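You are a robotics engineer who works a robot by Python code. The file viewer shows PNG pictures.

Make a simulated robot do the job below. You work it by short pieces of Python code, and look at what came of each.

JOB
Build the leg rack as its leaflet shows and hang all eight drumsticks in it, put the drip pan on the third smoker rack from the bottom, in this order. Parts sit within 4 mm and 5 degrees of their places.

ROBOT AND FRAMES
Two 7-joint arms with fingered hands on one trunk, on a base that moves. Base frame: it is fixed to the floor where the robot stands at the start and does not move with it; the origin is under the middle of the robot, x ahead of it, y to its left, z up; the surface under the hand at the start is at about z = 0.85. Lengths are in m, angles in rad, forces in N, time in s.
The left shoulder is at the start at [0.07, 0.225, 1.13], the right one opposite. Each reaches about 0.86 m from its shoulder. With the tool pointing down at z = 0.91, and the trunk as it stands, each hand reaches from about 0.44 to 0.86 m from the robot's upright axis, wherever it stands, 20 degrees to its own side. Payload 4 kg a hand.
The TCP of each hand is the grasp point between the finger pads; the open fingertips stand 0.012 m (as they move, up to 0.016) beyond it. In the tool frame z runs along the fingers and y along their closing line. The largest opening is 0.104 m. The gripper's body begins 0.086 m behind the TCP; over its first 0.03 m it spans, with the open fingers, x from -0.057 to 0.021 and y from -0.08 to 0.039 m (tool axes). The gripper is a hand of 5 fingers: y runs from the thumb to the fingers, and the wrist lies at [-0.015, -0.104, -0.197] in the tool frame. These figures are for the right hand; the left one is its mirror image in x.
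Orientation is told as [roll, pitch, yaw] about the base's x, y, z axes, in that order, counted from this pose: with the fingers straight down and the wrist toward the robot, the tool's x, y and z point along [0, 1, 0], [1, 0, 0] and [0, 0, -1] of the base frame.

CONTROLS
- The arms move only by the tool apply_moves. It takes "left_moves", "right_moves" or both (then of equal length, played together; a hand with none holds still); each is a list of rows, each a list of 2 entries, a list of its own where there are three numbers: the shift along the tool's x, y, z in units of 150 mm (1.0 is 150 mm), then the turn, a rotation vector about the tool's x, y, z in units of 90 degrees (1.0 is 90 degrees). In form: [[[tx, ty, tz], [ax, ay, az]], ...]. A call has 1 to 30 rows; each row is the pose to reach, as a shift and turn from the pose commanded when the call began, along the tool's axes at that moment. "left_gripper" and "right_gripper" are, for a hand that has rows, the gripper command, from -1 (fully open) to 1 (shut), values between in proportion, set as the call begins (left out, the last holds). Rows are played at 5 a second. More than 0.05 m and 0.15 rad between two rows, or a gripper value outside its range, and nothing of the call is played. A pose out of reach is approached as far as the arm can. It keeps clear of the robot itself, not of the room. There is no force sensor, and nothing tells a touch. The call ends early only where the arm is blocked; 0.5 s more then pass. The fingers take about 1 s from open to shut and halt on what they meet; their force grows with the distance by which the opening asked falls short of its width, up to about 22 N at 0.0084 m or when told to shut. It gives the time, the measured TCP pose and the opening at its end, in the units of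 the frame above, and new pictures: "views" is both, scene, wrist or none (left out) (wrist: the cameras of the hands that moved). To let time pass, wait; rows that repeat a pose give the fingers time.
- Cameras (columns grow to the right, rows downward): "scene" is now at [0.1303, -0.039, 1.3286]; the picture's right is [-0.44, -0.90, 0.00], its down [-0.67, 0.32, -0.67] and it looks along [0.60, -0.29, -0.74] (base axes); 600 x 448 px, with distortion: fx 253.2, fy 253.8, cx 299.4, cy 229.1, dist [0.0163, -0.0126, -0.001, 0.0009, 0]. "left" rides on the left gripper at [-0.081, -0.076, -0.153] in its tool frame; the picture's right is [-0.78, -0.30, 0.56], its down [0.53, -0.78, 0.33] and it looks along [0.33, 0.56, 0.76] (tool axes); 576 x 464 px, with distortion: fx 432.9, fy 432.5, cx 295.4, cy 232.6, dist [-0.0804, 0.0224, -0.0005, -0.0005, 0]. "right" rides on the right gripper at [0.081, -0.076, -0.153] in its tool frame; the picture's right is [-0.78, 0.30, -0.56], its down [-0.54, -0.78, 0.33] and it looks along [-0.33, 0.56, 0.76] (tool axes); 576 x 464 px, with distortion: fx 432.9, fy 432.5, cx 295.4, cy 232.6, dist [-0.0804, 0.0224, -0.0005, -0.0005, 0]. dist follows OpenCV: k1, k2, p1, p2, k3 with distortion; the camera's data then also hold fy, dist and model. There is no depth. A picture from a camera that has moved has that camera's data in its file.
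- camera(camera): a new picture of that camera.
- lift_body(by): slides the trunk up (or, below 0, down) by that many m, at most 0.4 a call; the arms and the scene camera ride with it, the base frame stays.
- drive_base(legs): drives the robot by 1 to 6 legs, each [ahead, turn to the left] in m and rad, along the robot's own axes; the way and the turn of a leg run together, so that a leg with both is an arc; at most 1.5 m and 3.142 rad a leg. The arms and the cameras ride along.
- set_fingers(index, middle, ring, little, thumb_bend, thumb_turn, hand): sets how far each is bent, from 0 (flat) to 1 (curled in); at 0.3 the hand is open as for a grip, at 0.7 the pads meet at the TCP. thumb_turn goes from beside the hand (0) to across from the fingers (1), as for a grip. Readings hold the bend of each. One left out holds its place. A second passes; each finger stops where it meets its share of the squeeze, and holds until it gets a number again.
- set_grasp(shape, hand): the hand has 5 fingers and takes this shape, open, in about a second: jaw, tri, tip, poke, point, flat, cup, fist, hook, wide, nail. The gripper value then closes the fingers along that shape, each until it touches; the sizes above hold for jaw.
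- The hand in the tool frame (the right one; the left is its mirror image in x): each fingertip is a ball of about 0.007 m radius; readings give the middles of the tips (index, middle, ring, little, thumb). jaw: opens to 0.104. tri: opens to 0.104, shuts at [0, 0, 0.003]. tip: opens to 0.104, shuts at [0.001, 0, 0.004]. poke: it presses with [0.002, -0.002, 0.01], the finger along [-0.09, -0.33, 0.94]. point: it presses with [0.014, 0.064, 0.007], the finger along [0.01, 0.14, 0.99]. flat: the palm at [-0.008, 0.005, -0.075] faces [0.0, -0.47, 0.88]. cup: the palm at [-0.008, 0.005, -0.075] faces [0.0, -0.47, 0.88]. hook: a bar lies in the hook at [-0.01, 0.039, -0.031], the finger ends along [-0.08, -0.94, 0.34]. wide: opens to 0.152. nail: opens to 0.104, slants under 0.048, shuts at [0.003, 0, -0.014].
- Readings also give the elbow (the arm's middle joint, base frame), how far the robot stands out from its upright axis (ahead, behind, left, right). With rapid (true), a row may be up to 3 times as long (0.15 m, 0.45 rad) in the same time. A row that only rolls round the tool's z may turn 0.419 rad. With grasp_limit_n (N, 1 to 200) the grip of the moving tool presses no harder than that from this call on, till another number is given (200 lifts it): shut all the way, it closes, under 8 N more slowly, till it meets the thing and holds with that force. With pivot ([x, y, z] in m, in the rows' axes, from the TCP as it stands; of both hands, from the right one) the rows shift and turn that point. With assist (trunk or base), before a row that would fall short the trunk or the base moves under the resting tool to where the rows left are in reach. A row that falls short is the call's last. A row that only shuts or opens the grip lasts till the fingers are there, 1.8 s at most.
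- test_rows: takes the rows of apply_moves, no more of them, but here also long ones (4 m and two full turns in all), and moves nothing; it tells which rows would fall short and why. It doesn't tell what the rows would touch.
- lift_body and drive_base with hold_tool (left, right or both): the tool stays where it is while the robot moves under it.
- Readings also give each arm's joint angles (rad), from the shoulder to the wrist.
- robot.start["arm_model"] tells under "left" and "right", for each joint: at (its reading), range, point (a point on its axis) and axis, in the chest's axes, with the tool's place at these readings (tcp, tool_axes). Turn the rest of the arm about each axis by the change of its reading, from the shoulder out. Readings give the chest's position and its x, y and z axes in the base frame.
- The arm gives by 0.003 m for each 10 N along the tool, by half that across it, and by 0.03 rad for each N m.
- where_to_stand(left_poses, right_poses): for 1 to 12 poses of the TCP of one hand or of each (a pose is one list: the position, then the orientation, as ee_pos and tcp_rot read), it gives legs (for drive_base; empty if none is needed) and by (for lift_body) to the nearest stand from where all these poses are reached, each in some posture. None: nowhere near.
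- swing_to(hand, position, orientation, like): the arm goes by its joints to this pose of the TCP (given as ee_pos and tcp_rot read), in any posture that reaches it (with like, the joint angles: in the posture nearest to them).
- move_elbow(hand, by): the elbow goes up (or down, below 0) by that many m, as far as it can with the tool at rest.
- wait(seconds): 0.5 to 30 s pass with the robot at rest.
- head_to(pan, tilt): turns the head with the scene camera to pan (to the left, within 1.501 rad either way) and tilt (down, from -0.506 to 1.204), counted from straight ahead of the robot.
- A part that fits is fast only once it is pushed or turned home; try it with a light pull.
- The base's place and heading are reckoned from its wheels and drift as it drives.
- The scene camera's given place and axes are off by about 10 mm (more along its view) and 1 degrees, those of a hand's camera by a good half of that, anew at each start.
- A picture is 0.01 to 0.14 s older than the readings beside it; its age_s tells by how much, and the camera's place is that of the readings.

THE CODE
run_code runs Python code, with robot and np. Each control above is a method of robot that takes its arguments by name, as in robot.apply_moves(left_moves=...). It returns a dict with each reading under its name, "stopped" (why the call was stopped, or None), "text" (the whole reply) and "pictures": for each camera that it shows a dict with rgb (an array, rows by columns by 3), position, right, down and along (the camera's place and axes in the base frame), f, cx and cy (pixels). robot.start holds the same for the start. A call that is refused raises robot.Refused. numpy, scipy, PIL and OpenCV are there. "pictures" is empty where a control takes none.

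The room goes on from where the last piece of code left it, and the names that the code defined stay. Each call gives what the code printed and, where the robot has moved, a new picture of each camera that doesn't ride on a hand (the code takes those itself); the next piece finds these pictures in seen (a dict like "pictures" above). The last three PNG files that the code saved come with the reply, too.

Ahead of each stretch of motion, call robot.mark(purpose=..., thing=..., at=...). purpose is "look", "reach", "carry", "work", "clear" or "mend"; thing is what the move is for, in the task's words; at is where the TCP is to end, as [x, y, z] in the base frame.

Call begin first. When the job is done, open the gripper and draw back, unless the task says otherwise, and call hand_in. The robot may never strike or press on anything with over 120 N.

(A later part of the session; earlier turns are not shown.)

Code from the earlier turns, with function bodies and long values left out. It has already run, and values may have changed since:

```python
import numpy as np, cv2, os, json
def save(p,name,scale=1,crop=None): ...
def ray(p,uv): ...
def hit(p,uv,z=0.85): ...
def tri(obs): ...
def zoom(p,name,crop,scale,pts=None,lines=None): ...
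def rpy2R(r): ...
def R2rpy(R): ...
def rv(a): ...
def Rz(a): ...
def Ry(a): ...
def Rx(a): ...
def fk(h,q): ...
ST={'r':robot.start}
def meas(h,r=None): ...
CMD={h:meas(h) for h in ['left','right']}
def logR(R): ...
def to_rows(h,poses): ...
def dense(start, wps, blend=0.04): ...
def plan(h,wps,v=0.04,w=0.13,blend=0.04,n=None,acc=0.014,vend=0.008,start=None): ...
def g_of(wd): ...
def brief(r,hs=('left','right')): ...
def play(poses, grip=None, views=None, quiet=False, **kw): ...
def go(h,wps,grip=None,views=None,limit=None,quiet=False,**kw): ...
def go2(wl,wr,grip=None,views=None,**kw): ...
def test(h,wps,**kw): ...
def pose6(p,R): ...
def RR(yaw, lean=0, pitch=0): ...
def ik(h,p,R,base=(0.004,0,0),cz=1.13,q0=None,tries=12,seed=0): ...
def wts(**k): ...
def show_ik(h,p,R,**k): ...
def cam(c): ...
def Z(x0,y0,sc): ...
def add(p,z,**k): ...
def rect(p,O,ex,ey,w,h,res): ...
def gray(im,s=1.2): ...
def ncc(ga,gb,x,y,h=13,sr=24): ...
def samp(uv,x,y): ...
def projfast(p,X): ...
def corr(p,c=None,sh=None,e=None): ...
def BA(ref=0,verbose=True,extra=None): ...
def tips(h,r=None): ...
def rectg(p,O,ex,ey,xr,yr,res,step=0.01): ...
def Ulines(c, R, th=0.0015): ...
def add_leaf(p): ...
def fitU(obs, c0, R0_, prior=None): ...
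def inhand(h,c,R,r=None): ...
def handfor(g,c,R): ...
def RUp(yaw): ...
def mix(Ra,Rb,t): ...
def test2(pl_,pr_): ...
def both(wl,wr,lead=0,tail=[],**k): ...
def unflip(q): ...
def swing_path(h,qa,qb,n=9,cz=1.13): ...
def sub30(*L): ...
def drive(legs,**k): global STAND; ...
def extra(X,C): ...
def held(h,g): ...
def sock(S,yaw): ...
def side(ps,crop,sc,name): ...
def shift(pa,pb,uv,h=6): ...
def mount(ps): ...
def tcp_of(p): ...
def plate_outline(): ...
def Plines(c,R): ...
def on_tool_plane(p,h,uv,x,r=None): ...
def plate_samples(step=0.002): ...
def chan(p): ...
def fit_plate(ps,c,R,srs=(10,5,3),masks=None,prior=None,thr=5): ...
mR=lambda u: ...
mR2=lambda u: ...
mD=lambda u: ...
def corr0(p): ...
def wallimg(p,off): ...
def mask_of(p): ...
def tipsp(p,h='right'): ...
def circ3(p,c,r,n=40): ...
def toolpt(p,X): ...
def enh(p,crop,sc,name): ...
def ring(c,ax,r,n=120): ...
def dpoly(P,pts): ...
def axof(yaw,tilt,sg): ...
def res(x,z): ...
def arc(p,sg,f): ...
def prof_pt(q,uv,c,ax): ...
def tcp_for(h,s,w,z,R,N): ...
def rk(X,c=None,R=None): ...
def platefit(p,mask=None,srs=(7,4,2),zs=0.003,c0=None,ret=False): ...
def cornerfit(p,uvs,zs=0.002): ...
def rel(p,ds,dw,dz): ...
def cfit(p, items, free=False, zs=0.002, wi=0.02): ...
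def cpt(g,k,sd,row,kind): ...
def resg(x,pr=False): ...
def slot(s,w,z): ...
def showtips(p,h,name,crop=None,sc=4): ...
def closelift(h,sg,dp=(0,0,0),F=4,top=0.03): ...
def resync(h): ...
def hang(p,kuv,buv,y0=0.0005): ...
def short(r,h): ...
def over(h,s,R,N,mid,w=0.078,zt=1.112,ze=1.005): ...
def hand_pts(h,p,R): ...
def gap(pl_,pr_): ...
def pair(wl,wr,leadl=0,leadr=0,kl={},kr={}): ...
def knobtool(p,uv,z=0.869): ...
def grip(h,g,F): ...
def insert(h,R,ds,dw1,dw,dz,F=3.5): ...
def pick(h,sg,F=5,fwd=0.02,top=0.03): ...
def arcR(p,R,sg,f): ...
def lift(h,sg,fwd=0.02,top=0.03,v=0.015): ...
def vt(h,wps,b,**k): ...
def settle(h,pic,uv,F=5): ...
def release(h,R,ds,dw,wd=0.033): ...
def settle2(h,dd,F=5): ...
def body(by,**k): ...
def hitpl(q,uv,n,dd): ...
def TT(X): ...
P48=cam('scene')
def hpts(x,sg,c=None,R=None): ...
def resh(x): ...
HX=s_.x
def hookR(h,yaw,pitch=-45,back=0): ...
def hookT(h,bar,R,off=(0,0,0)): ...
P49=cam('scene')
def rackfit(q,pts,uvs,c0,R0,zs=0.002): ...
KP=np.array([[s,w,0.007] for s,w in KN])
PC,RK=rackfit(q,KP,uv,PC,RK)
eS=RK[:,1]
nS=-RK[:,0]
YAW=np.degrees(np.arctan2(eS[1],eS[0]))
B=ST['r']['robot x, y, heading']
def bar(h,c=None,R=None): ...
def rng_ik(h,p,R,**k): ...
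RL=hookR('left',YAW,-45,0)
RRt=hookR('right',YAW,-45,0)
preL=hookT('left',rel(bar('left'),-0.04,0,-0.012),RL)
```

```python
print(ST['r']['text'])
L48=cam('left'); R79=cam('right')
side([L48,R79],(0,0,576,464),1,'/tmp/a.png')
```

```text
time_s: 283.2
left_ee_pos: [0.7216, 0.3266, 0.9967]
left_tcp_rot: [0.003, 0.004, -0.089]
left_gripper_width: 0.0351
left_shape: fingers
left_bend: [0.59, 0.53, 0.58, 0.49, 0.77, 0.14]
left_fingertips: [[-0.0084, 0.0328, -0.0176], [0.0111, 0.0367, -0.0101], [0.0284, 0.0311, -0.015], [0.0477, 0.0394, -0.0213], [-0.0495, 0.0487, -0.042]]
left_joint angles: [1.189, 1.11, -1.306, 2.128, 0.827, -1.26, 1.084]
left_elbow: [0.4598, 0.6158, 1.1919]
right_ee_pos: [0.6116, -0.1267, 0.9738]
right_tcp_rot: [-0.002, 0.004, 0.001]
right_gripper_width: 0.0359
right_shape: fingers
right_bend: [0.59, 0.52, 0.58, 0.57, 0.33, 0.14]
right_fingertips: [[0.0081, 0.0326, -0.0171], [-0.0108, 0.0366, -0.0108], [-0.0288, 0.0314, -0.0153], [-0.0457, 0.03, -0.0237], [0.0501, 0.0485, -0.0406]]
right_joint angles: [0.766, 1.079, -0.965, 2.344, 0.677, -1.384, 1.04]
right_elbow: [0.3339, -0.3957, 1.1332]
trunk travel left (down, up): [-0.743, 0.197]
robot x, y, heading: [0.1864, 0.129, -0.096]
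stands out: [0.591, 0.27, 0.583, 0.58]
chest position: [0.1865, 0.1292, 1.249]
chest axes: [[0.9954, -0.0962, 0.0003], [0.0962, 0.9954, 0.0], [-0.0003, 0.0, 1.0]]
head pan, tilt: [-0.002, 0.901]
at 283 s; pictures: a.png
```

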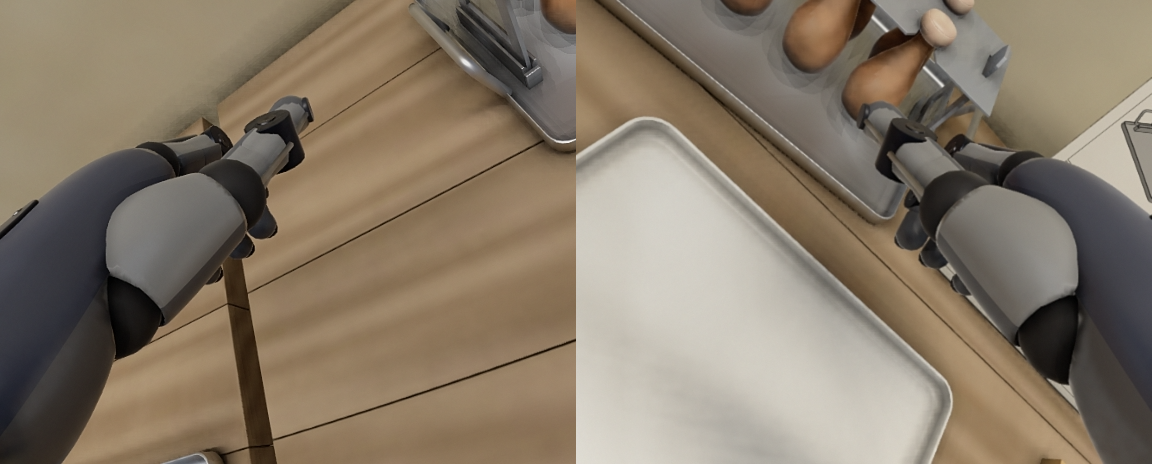

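```python
def hook_cloud(h,p,R):
    sg=1 if h=='right' else -1
    S=[]  # x,y,z,radius
    for x in (0.008,-0.011,-0.029):
        S+=[(x,0.034,-0.014,0.008),(x,0.055,-0.022,0.009),(x,0.065,-0.042,0.01),(x,0.035,-0.065,0.013)]
    S+=[(-0.046,0.075,-0.03,0.008),(-0.046,0.05,-0.05,0.009),(-0.044,0.02,-0.07,0.013)]
    S+=[(0.05,0.049,-0.041,0.008),(0.045,0.02,-0.06,0.011),(0.03,-0.02,-0.085,0.018),(-0.01,0.0,-0.09,0.02),(-0.035,-0.01,-0.095,0.02),(-0.015,-0.04,-0.115,0.025),(0.081,-0.076,-0.153,0.035),(-0.015,-0.104,-0.197,0.052)]
    S=np.array(S); S[:,0]*=sg
    return p+S[:,:3]@R.T,S[:,3]
def boxd(X,lo,hi): return np.linalg.norm(np.maximum(0,np.maximum(np.array(lo)-X,X-np.array(hi))),axis=1)
def segd(X,a,b):
    t=np.clip((X-a)@(b-a)/((b-a)@(b-a)),0,1); return np.linalg.norm(X-a-t[:,None]*(b-a),axis=1)
LEAF=np.array([PC+RK@np.array([0.218,-0.097,0.854-PC[2]]),PC+RK@np.array([0.232,0.05,1.11-PC[2]])])
def clear(h,poses,c=None,R_=None):
    c=PC if c is None else c; R_=RK if R_ is None else R_
    out=[]
    for p,R in poses:
        X,rad=hook_cloud(h,p,R); Y=(X-c)@R_
        body_=np.minimum.reduce([boxd(Y,(-0.165,-0.04,-0.003),(0.165,0.04,0.0)),boxd(Y,(-0.152,-0.05,-0.11),(0.152,0.05,0.02)),boxd(Y,(-0.171,-0.091,-0.112),(0.171,0.091,-0.0965))])-rad
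        hd=np.minimum.reduce([segd(X,a,b) for sg in (1,-1) for H in [hpts(np.r_[HX[:6],0],sg,c,R_)] for a,b in zip(H[:-1],H[1:])])-rad-0.004
        lf=np.minimum.reduce([segd(X,LEAF[0]-nS*k,LEAF[1]-nS*k) for k in np.arange(0,0.3,0.02)])-rad
        out.append([body_.min(),hd.min(),lf.min(),(X[:,2]-rad).min()-0.851])
    return np.round(np.array(out)*1000).astype(int)
R1=mix(CMD['left'][1],RL,0.85)
wl=[(rel(preL,-0.05,-0.03,0.035),R1),(preL,RL)]
waitR=hookT('right',rel(bar('right'),-0.085+0.045,-0.17,0.05),RRt)
wr=[(waitR,RRt)]
pl_=plan('left',wl); pr_=plan('right',wr,n=len(pl_))
print(rk(CMD['right'][0]),rk(waitR),rk(CMD['left'][0]),rk(preL))
print(np.hstack([clear('left',pl_),clear('right',pr_)]))
test2(pl_,pr_)
```

```text
[ 143.9 -240.2   10.3] [  96.5 -160.    -0.6] [-316.2 -170.2   30.5] [-176.5   10.   -62.6]
Traceback (most recent call last):
  File "code211", line 30, in <module>
    print(np.hstack([clear('left',pl_),clear('right',pr_)]))
          ~~~~~~~~~^^^^^^^^^^^^^^^^^^^^^^^^^^^^^^^^^^^^^^^^
ValueError: all the input array dimensions except for the concatenation axis must match exactly, but along dimension 0, the array at index 0 has size 16 and the array at index 1 has size 17
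at 283 s; pictures: none, as the robot has not moved
```

```python
n=max(len(plan('left',wl)),len(plan('right',wr)))
pl_=plan('left',wl,n=n); pr_=plan('right',wr,n=n)
print(np.hstack([clear('left',pl_),clear('right',pr_)]))
test2(pl_,pr_)
print(gap(pl_,pr_))
```

```text
[[131 151 493 147 109 136 126 128]
 [124 142 481 141 108 132 121 126]
 [116 133 466 133 101 128 116 122]
 [110 126 453 126  95 126 113 118]
 [106 120 442 118  89 124 111 115]
 [104 115 434 111  82 120 110 112]
 [104 107 429 102  74 114 109 107]
 [103  99 426  92  67 108 106 101]
 [100  92 426  83  61 104 101  96]
 [ 98  85 428  74  56 101  98  91]
 [ 96  77 432  65  53  94  95  86]
 [ 93  70 438  57  51  88  94  82]
 [ 86  60 442  48  51  82  89  79]
 [ 70  43 438  35  51  78  85  76]
 [ 56  30 434  24  51  76  83  75]
 [ 44  23 429  16  52  74  81  74]
 [ 36  20 423  11  53  73  80  73]]
17 ['every row is in reach']
[0.31, 0.302, 0.296, 0.294, 0.296, 0.3, 0.308, 0.319, 0.333, 0.349, 0.366, 0.371, 0.362, 0.35, 0.339, 0.332, 0.328]
at 283 s; pictures: scene
```

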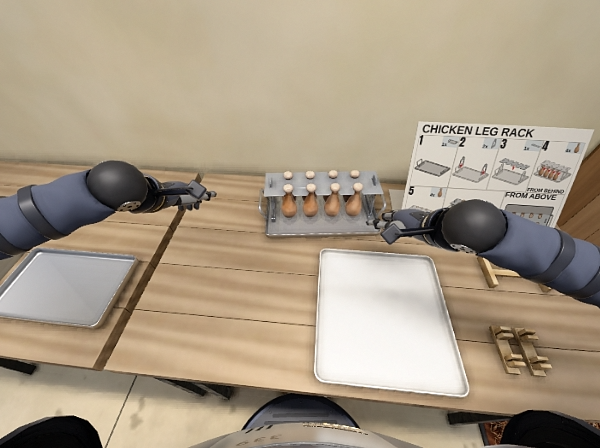

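```python
robot.mark(purpose='reach',thing='drip pan (left handle)',at=[float(x) for x in preL])
r=play({'left':pl_,'right':pr_},grasp_limit_n=200)
for h in ('left','right'): print(h,r[h+'_bend'],r[h+'_fingertips'])
P53=cam('scene'); L49=cam('left'); R80=cam('right')
def ov(p,c=None,R=None):
    c=PC if c is None else c; R=RK if R is None else R
    return Plines(c,R)+[hpts(HX,1,c,R),hpts(HX,-1,c,R)]
zoom(corr0(P53),'/tmp/a.png',(200,130,420,260),5,pts=tipsp(P53,'left') if False else None,lines=ov(P53))
zoom(corr0(L49),'/tmp/b.png',(0,0,576,464),2,lines=ov(L49))
zoom(corr0(R80),'/tmp/c.png',(0,0,576,464),2,lines=ov(R80))
```

```text
t 287.1 stopped None chest [0.187, 0.1278, 1.2493] base [0.1864, 0.129, -0.096]
  left [0.8903 0.1724 0.9024] err mm [1.2 1.8 0.3] deg [ 0.2  0.2 -0.1] w 0.0351 q [1.232, 0.162, -1.091, 0.559, 1.175, -1.456, 1.899] elbow [0.5923, 0.3501, 1.1499]
  right [ 0.6959 -0.0868  0.9615] err mm [-0.  -0.3 -2.6] deg [0.1 0.3 0.1] w 0.0359 q [0.902, 0.698, -0.85, 1.716, 1.203, -1.766, 2.349] elbow [0.4301, -0.3218, 1.0994]
left [0.59, 0.53, 0.58, 0.15, 0.77, 0.14] [[-0.0084, 0.0328, -0.0176], [0.0111, 0.0367, -0.0101], [0.0284, 0.0311, -0.015], [0.0511, 0.0667, -0.0267], [-0.0495, 0.0487, -0.042]]
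right [0.59, 0.52, 0.58, 0.17, 0.33, 0.14] [[0.0081, 0.0326, -0.0171], [-0.0108, 0.0366, -0.0108], [-0.0288, 0.0314, -0.0153], [-0.05, 0.0651, -0.0253], [0.0501, 0.0485, -0.0406]]
at 287 s; pictures: scene, a.png, b.png, c.png
```

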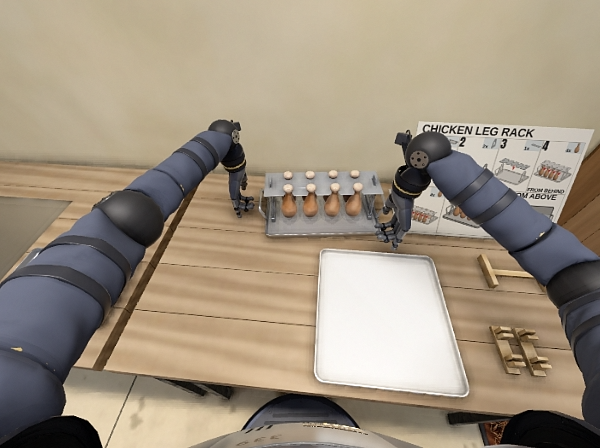

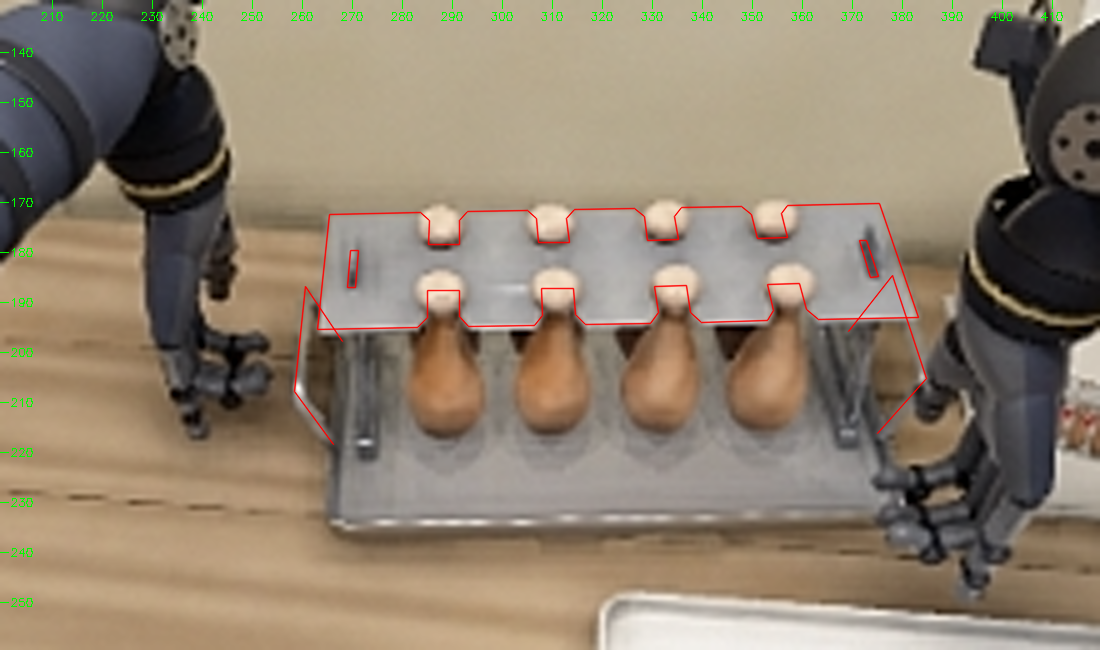

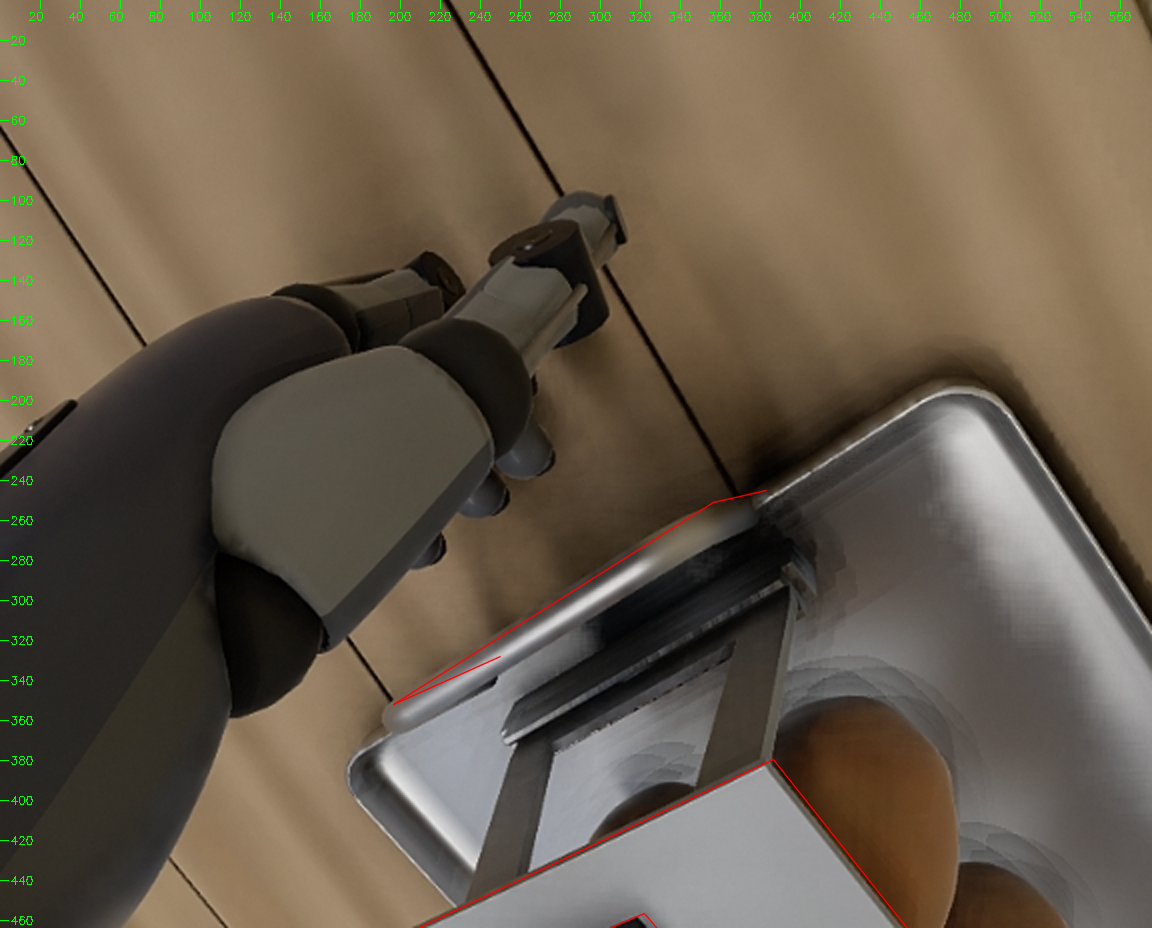

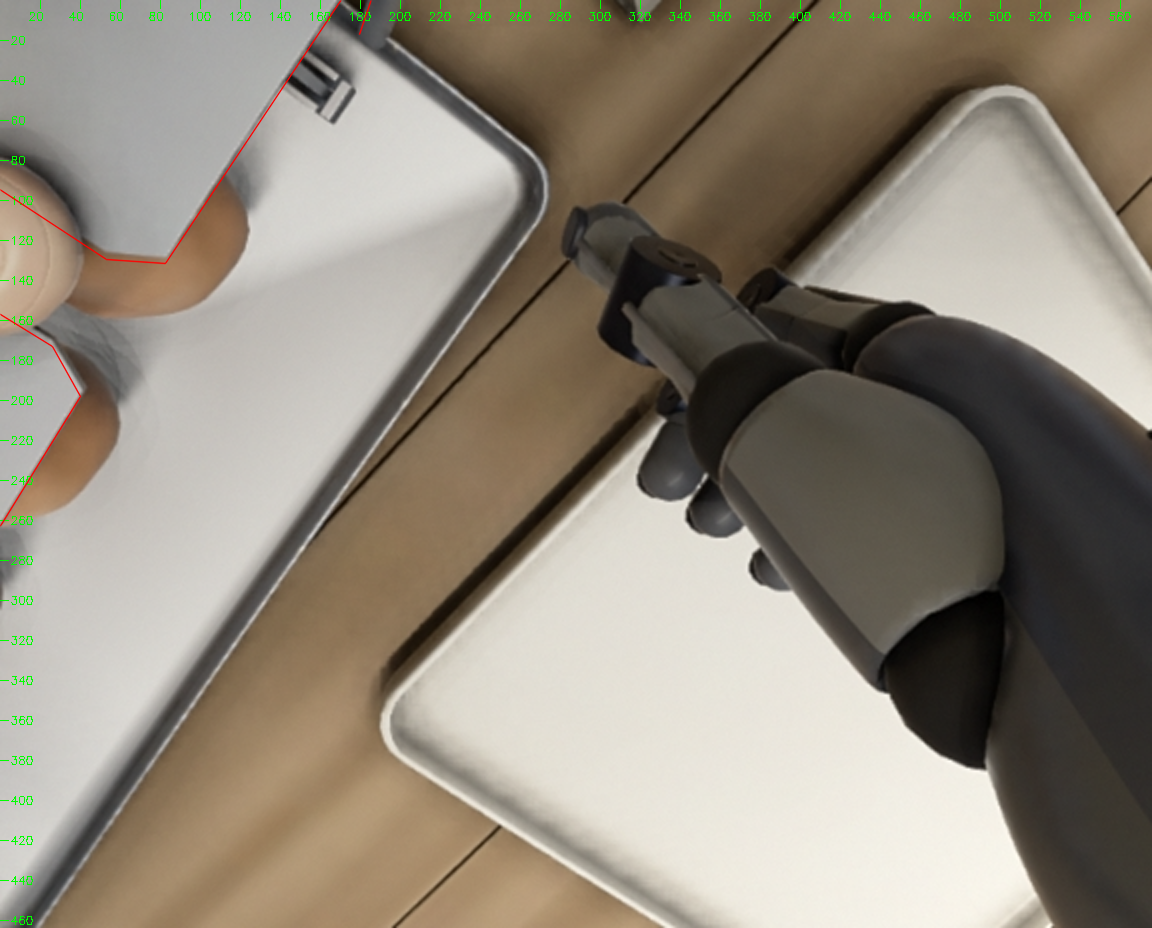

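```python
qL=corr0(L49); qS=corr0(P53)
zoom(qL,'/tmp/a.png',(170,200,420,400),4,pts=tipsp(L49,'left'))
zoom(qS,'/tmp/b.png',(225,170,295,245),12,pts=tipsp(L49,'left'))
for t in tipsp(L49,'left'): print(rk(t))
t_,R_=tcp_of(L49); print(rk(t_),rk(meas('left')[0]),rk(CMD['left'][0]))
```

```text
[-214.7   16.5  -72.9]
[-212.2   -3.   -81. ]
[-211.8  -20.3  -73.5]
[-245.3  -43.   -90.2]
[-243.1   57.7  -67. ]
[-179.1    8.1  -62.3] [-178.4   11.   -62.3] [-176.5   10.   -62.6]
at 287 s; pictures: a.png, b.png
```

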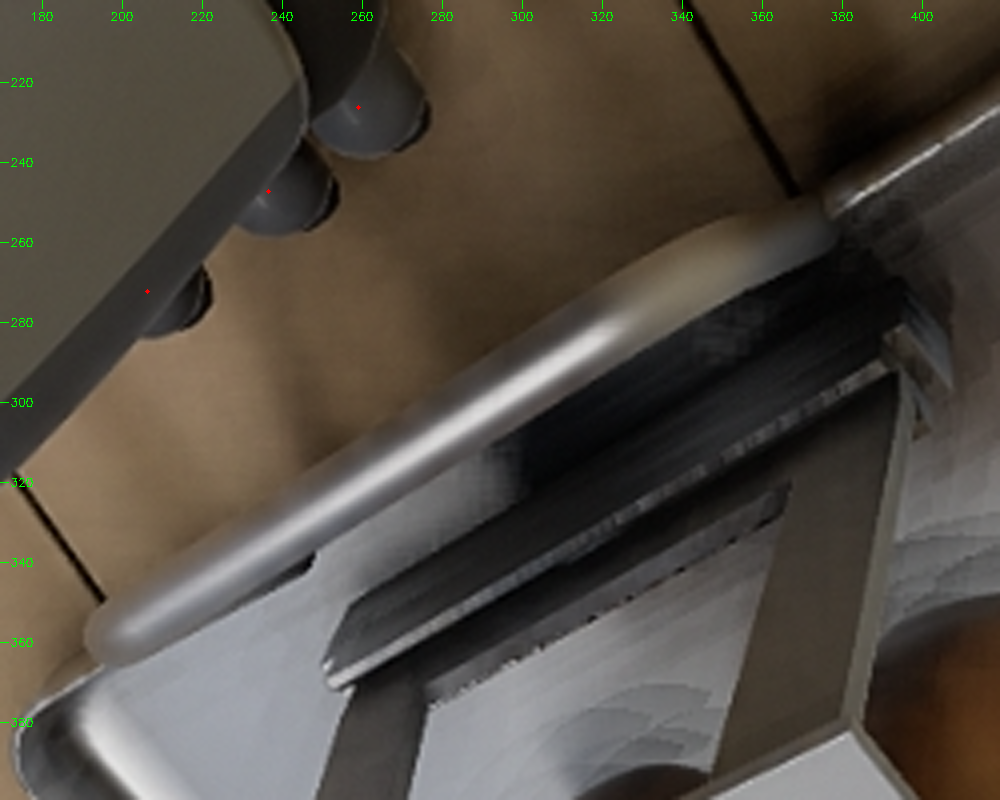

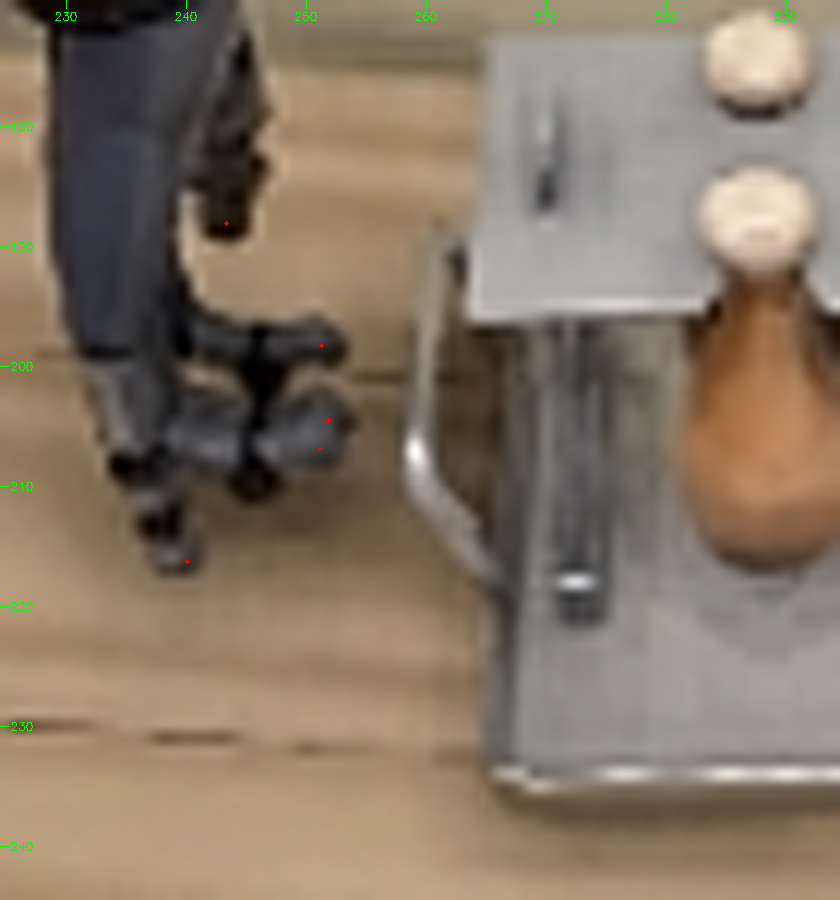

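```python
zl=Z(170,200,4); zs=Z(225,170,12)
def lineplane(q,a,b):
    n=np.cross(ray(q,a),ray(q,b)); n/=np.linalg.norm(n); return n,n@q['position']
n1,d1=lineplane(qL,zl(230,570),zl(600,328)); n2,d2=lineplane(qS,zs(436,280),zs(417,440))
for w in (-0.03,0,0.03):
    X=np.linalg.solve(np.array([n1,n2,eS]),[d1,d2,eS@PC+w]); print(rk(X))
for z in (-0.0563,-0.06):
    print(z,[rk(hit(qL,zl(*u),PC[2]+z)) for u in ((115,632),(230,570),(600,328),(735,250))],[rk(hit(qS,zs(*u),PC[2]+z)) for u in ((443,235),(415,475))])
# feet
print([rk(hit(qL,zl(*u),0.868)) for u in ((810,225),(310,555))], rk(hit(qS,zs(495,585),0.868)))
print('rim',[rk(hit(qL,Z(0,0,2)(*u),0.868)) for u in ((780,492),(900,415),(1050,490),(1140,610),(400,850),(440,890))])
```

```text
[-182.8  -30.   -53. ]
[-183.    -0.   -54.7]
[-183.1   30.   -56.4]
-0.0563 [array([-182.9,  -42.9,  -56.3]), array([-182. ,  -24.5,  -56.3]), array([-183.1,   29.7,  -56.3]), array([-182.5,   46.3,  -56.3])] [array([-182.6,   39.4,  -56.3]), array([-183.1,  -47.2,  -56.3])]
-0.06 [array([-181.8,  -46. ,  -60. ]), array([-180.9,  -27.3,  -60. ]), array([-182.1,   28.3,  -60. ]), array([-181.4,   45.2,  -60. ])] [array([-183.3,   43.5,  -60. ]), array([-183.9,  -43.6,  -60. ])]
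[array([-168.1,   43.8,  -96.7]), array([-165.5,  -42.5,  -96.7])] [-168.1  -47.2  -96.7]
rim [array([-167.7,   53.8,  -96.7]), array([-168.1,   87. ,  -96.7]), array([-133.4,  105.2,  -96.7]), array([-94.7, 107.6, -96.7]), array([-132.5, -112.5,  -96.7]), array([-113.6, -111.5,  -96.7])]
at 287 s; pictures: none, as the robot has not moved
```

```python
p0=CMD['left'][0]
pin=rel(p0,0.047,0,0); pup=rel(p0,0.047,0,0.019)
robot.mark(purpose='reach',thing='drip pan (left handle)',at=[float(x) for x in pup])
ps=plan('left',[(pin,RL),(pup,RL)],v=0.016,blend=0.006,vend=0.004)
for p,_ in ps: print(rk(p))
r=play({'left':ps},grasp_limit_n=200)
print(r['left_bend'],r['left_fingertips'])
P54=cam('scene'); L50=cam('left')
zoom(corr0(P54),'/tmp/a.png',(220,140,400,250),6,lines=Plines(PC,RK))
zoom(corr0(L50),'/tmp/b.png',(0,0,576,464),2,lines=Plines(PC,RK),pts=tipsp(L50,'left'))
```

```text
[-162.    10.   -62.6]
[-146.9   10.   -62.6]
[-131.8   10.   -62.5]
[-129.5   10.   -50.6]
[-129.5   10.   -43.6]
t 288.6 stopped None chest [0.1896, 0.129, 1.247] base [0.1864, 0.129, -0.096]
  left [0.8877 0.1254 0.9175] err mm [ 2.7  1.6 -3.6] deg [-0.5  0.2  0. ] w 0.0347 q [1.26, 0.075, -1.075, 0.529, 1.152, -1.471, 1.958] elbow [0.5933, 0.3208, 1.1566]
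[0.57, 0.53, 0.55, 0.15, 0.77, 0.14] [[-0.0076, 0.036, -0.0163], [0.0111, 0.0367, -0.0101], [0.029, 0.0323, -0.0151], [0.0511, 0.0667, -0.0267], [-0.0495, 0.0487, -0.042]]
at 289 s; pictures: scene, a.png, b.png
```

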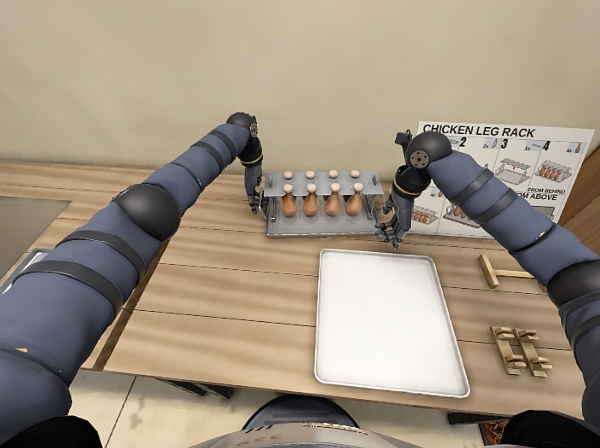

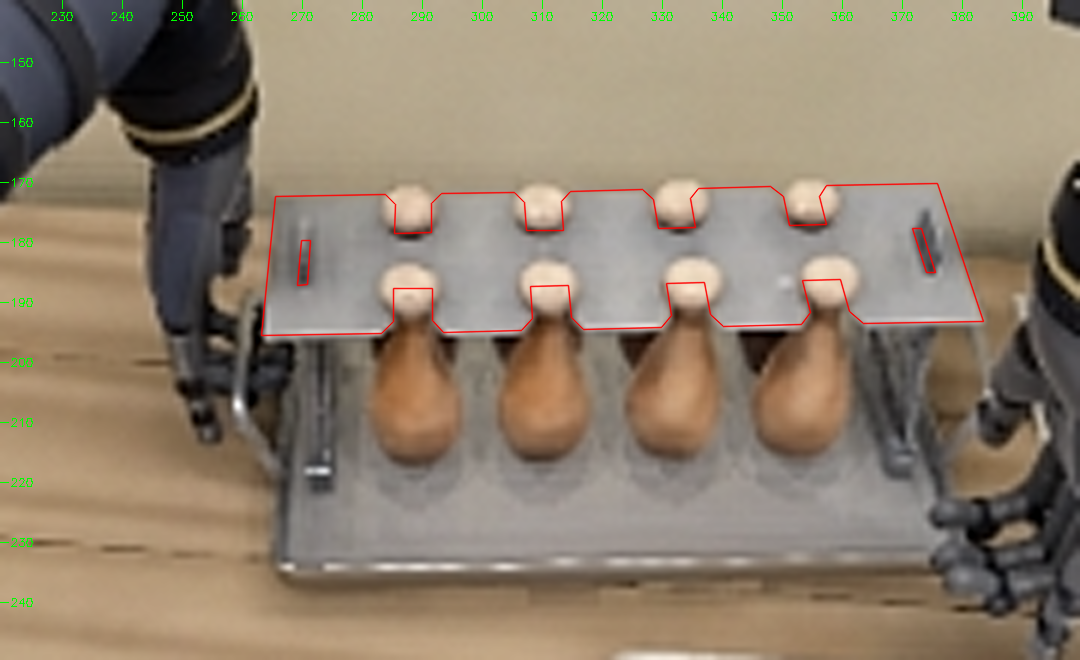

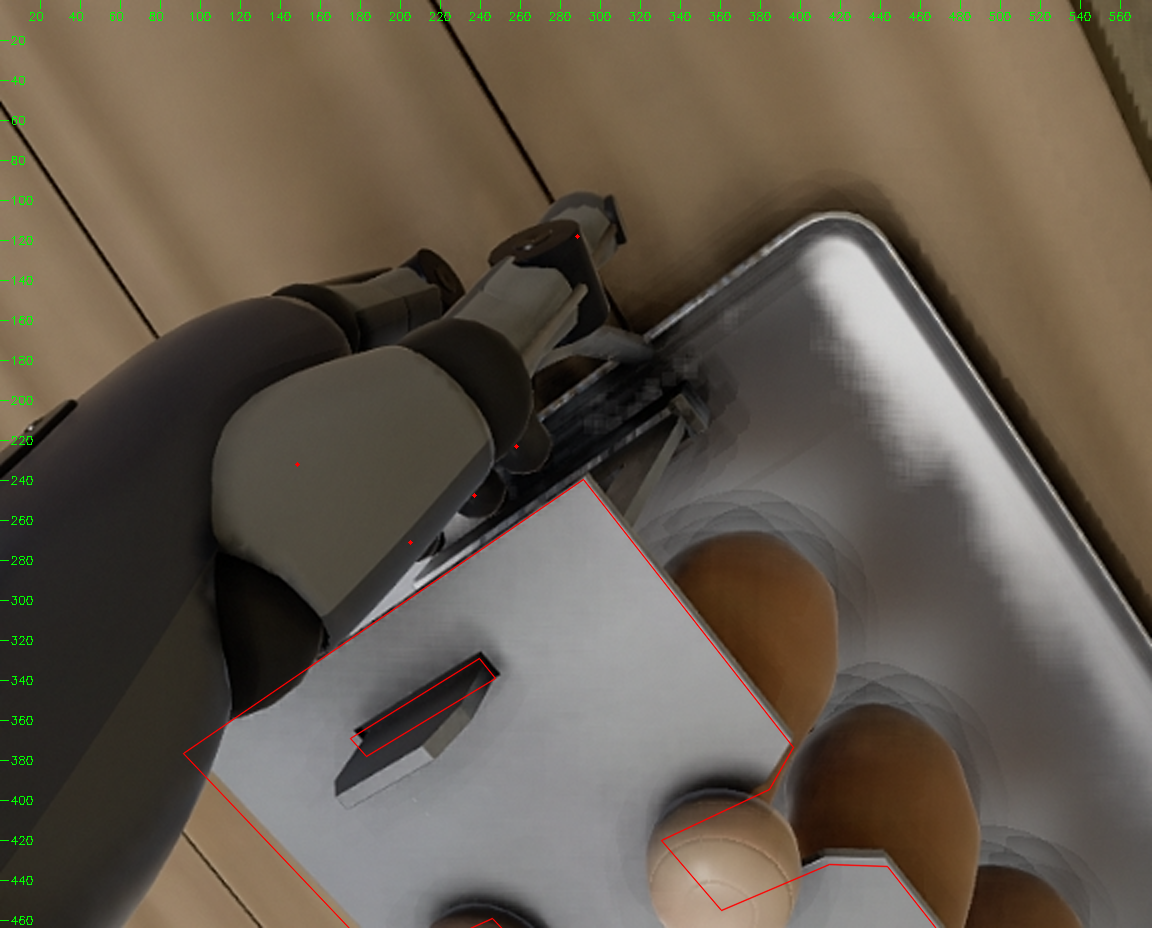

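```python
for nm,uv in (('pan FL',(268,234)),('pan FR',(372,232)),('knob1',(288,188)),('knob4',(358,187)),('tray',(322,251)),('table',(180,330)),('leaf',(425,125))):
    print(nm,shift(P53,P54,np.array(uv),h=5))
qL=corr0(L50); z2=Z(0,0,2)
print([rk(hit(qL,z2(*u),PC[2])) for u in ((585,475),(800,738))],[rk(hit(corr0(L49),z2(*u),PC[2])) for u in ((772,762),)])
print(rk(np.array(qL['position'])),rk(np.array(corr0(L49)['position'])))
```

```text
pan FL [ 0.25 -0.12]
pan FR [ 0.02 -0.02]
knob1 [ 0.14 -0.02]
knob4 [0.27 0.  ]
tray [0.23 0.23]
table [-3.4  -0.01]
leaf [ 0.46 -0.01]
[array([-165.3,   50.6,    0. ]), array([-110.9,   51.8,    0. ])] [array([-164.6,   49.6,    0. ])]
[-185.2   96.1  117.2] [-230.2   94.2  103.7]
at 289 s; pictures: none, as the robot has not moved
```

```python
p0=CMD['left'][0]
pa=rel(p0,0,0,0.006); pb=rel(p0,-0.087,0,0.006)
robot.mark(purpose='carry',thing='drip pan (slide it clear of the leaflet)',at=[float(x) for x in pb])
ps=plan('left',[(pa,RL),(pb,RL)],v=0.013,blend=0.004,acc=0.002,vend=0.003)
ps=[(rel(p0,0,0,0.004),RL)]+[(rel(p0,-0.087*s,0,0.006),RL) for s in (lambda t:3*t**2-2*t**3)(np.arange(1,12)/11)]
r=play({'left':ps})
print(r['left_bend'],r['left_fingertips'])
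P55=cam('scene'); L51=cam('left')
PCd=rel(PC,-0.085,0,0)
zoom(corr0(P55),'/tmp/a.png',(190,140,400,250),6,lines=Plines(PCd,RK))
zoom(corr0(L51),'/tmp/b.png',(0,0,576,464),2,lines=Plines(PCd,RK),pts=tipsp(L51,'left'))
```

```text
t 291.4 stopped None chest [0.1899, 0.1285, 1.2467] base [0.1864, 0.129, -0.096]
  left [0.8924 0.2088 0.9234] err mm [-0.2 -1.6 -3.7] deg [-1.   0.2 -0.4] w 0.0351 q [1.239, 0.265, -1.068, 0.656, 1.204, -1.506, 1.881] elbow [0.5919, 0.3849, 1.1515]
[0.57, 0.53, 0.56, 0.15, 0.77, 0.14] [[-0.0098, 0.0345, -0.0158], [0.0111, 0.0367, -0.0101], [0.029, 0.0323, -0.0151], [0.0511, 0.0667, -0.0267], [-0.0495, 0.0487, -0.042]]
at 291 s; pictures: scene, a.png, b.png
```

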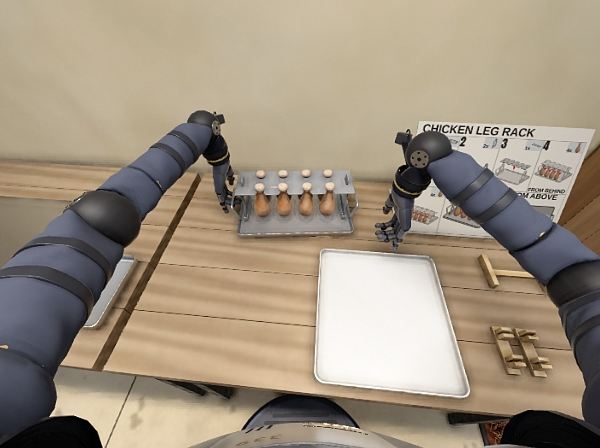

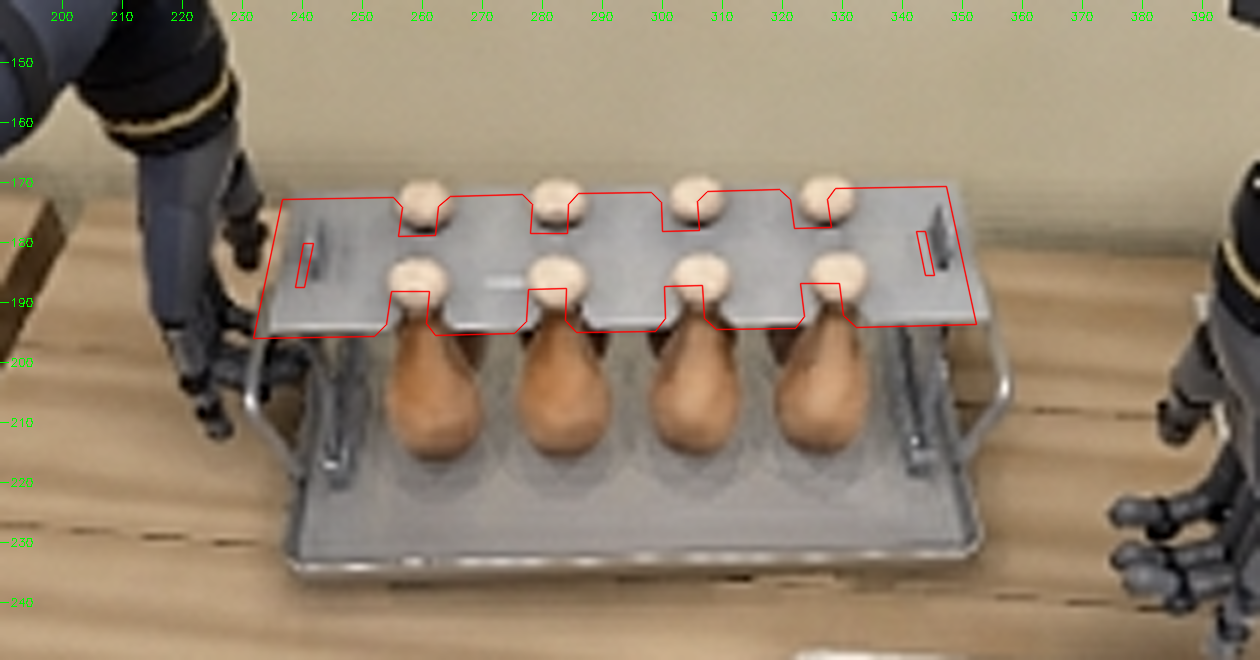

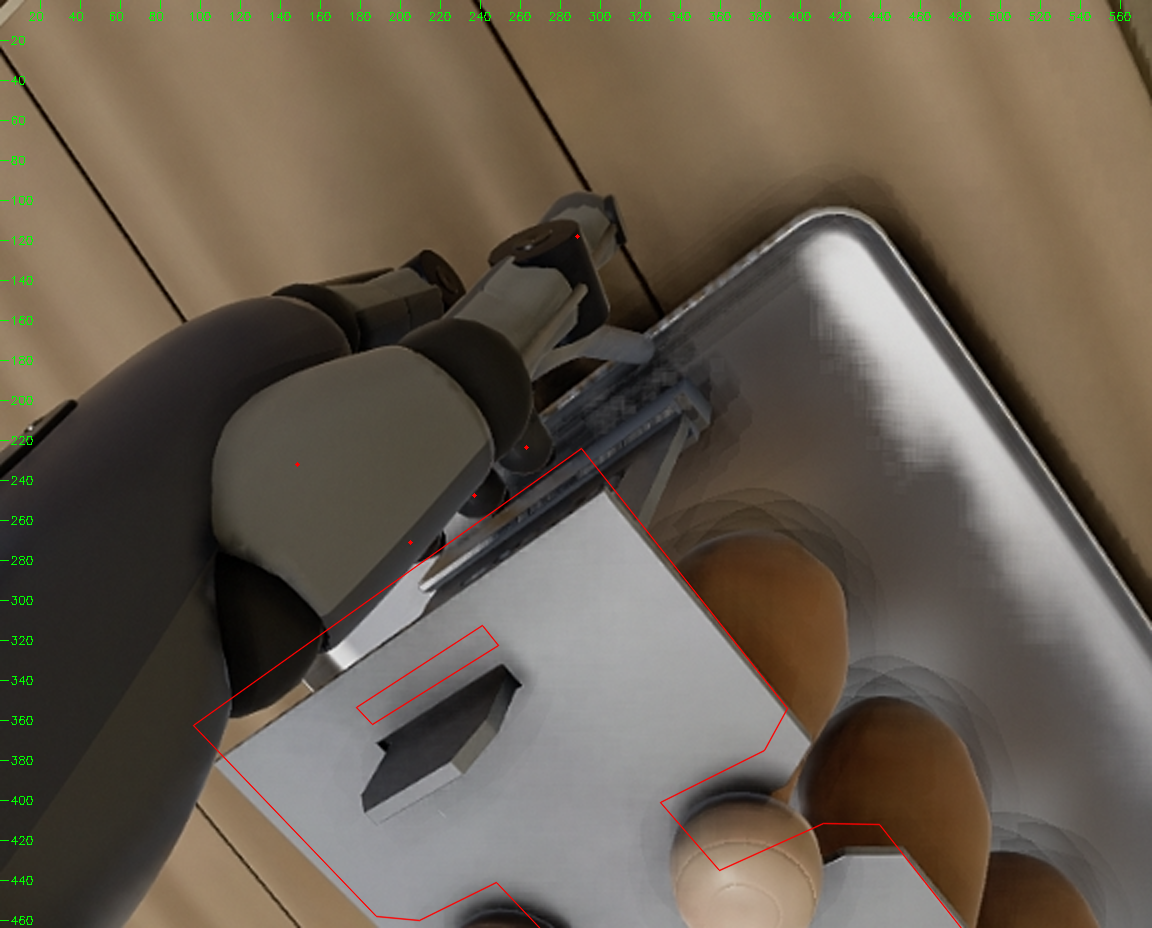

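```python
qS=corr0(P55); z=Z(190,140,6)
uv=[z(425,203),z(560,202),z(697,200),z(827,200),z(417,283),z(556,280),z(702,278),z(838,277)]
PCd,RKd=rackfit(qS,KP,uv,PCd+[0,0,0.002],RK); print(rk(PCd))
print('right bar near corner',rk(hit(qS,z(1004,390),PC[2]-0.055)),'left',rk(hit(qS,z(250,405),PC[2]-0.051)))
print('before: left corner',rk(hit(corr0(P53),Z(225,170,12)(415,470),PC[2]-0.055)))
zoom(qS,'/tmp/a.png',(325,165,375,240),14)
preR=hookT('right',rel(bar('right'),-0.003-0.080+0.044,0,-0.010),RRt); print(rk(preR))
wr=[(rel(preR,0.012,-0.07,0.02),RRt),(preR,RRt)]
pr_=plan('right',wr)
print(clear('right',pr_,rel(PC,-0.08,0,0),RK)); test('right',wr)
```

```text
shift [ 2.2 -6.8  0.2] yaw -0.43 rms 0.18
[-78.4   2.8   2.2]
right bar near corner [103.9 -38.3 -55. ] left [-263.3  -42.1  -51. ]
before: left corner [-183.   -46.7  -55. ]
[ 97.5  10.  -60.6]
[[84 75 68 67]
 [71 61 53 57]
 [64 38 33 44]
 [58 24 27 33]
 [51 22 31 26]
 [45 20 38 20]
 [41 19 38 16]
 [38 19 33 13]]
right 8 rows: every row is in reach
right fingertips at the last pose, as now bent (base frame): [[0.87, -0.139, 0.891], [0.852, -0.136, 0.884], [0.834, -0.133, 0.891], [0.809, -0.162, 0.874], [0.909, -0.17, 0.896]]
at 291 s; pictures: scene, a.png
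```

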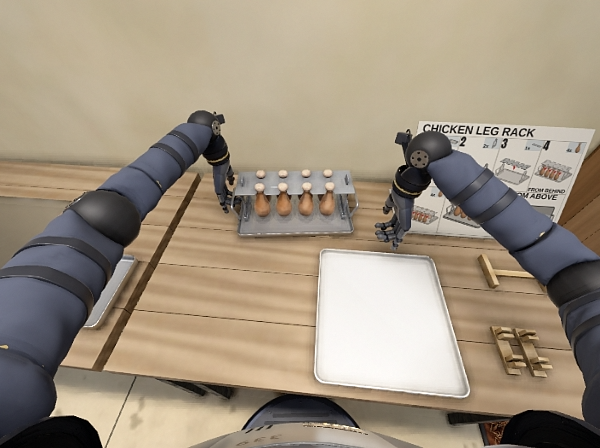

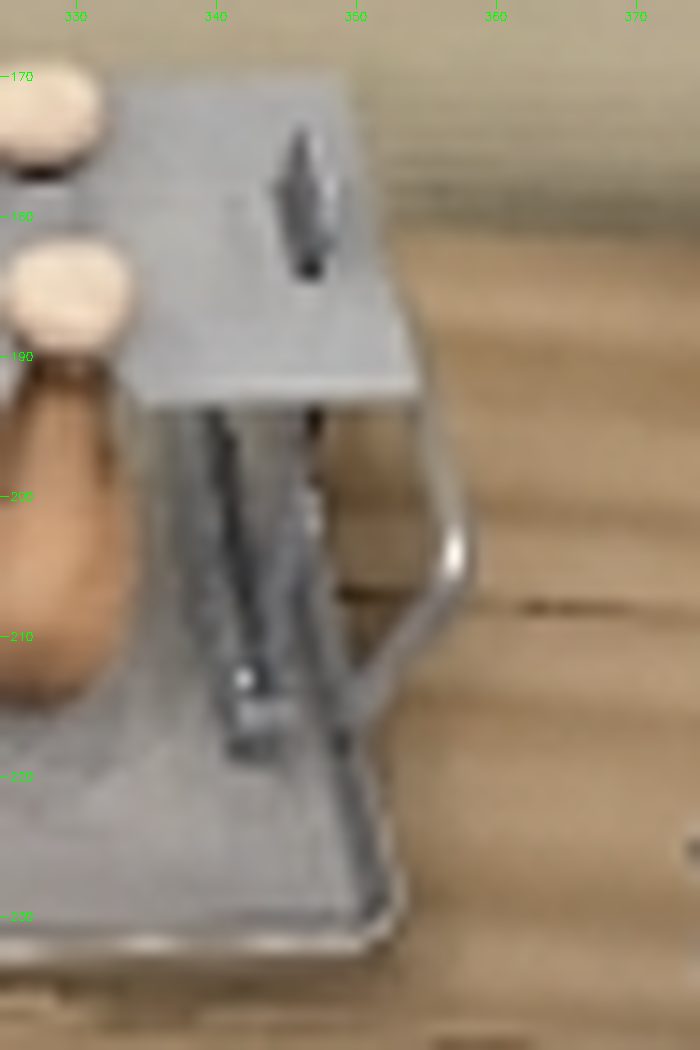

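```python
preR=rel(preR,-0.003,0.001,0)
wr=[(rel(preR,0.003,-0.06,0.018),RRt),(preR,RRt)]
pr_=plan('right',wr); print(clear('right',pr_,rel(PC,-0.08,0,0),RK))
robot.mark(purpose='reach',thing='drip pan (right handle)',at=[float(x) for x in preR])
r=play({'right':pr_},grasp_limit_n=200)
P56=cam('scene'); R81=cam('right')
qR=corr0(R81); qS=corr0(P56)
zoom(qR,'/tmp/b.png',(0,0,576,464),2,lines=Plines(PCd,RKd),pts=tipsp(R81,'right'))
zoom(qS,'/tmp/a.png',(325,165,395,240),12,pts=tipsp(R81,'right'))
for t in tipsp(R81,'right'): print(rk(t))
```

```text
[[82 74 70 68]
 [67 57 57 58]
 [58 32 41 46]
 [50 14 38 35]
 [45 13 39 26]
 [40 14 44 20]
 [37 16 40 16]
 [35 17 35 13]]
t 294.2 stopped None chest [0.1889, 0.1279, 1.2468] base [0.1864, 0.129, -0.096]
  right [ 0.8671 -0.0996  0.9007] err mm [ 0.6 -0.1 -3.4] deg [-0.1  0.3  0.1] w 0.0359 q [1.199, 0.222, -0.923, 0.555, 1.049, -1.506, 1.78] elbow [0.537, -0.1875, 1.1391]
[131.   17.  -74.2]
[129.4  -1.9 -81.3]
[128.9 -19.9 -74.4]
[161.4 -42.4 -91.2]
[158.8  59.1 -69. ]
at 294 s; pictures: scene, b.png, a.png
```

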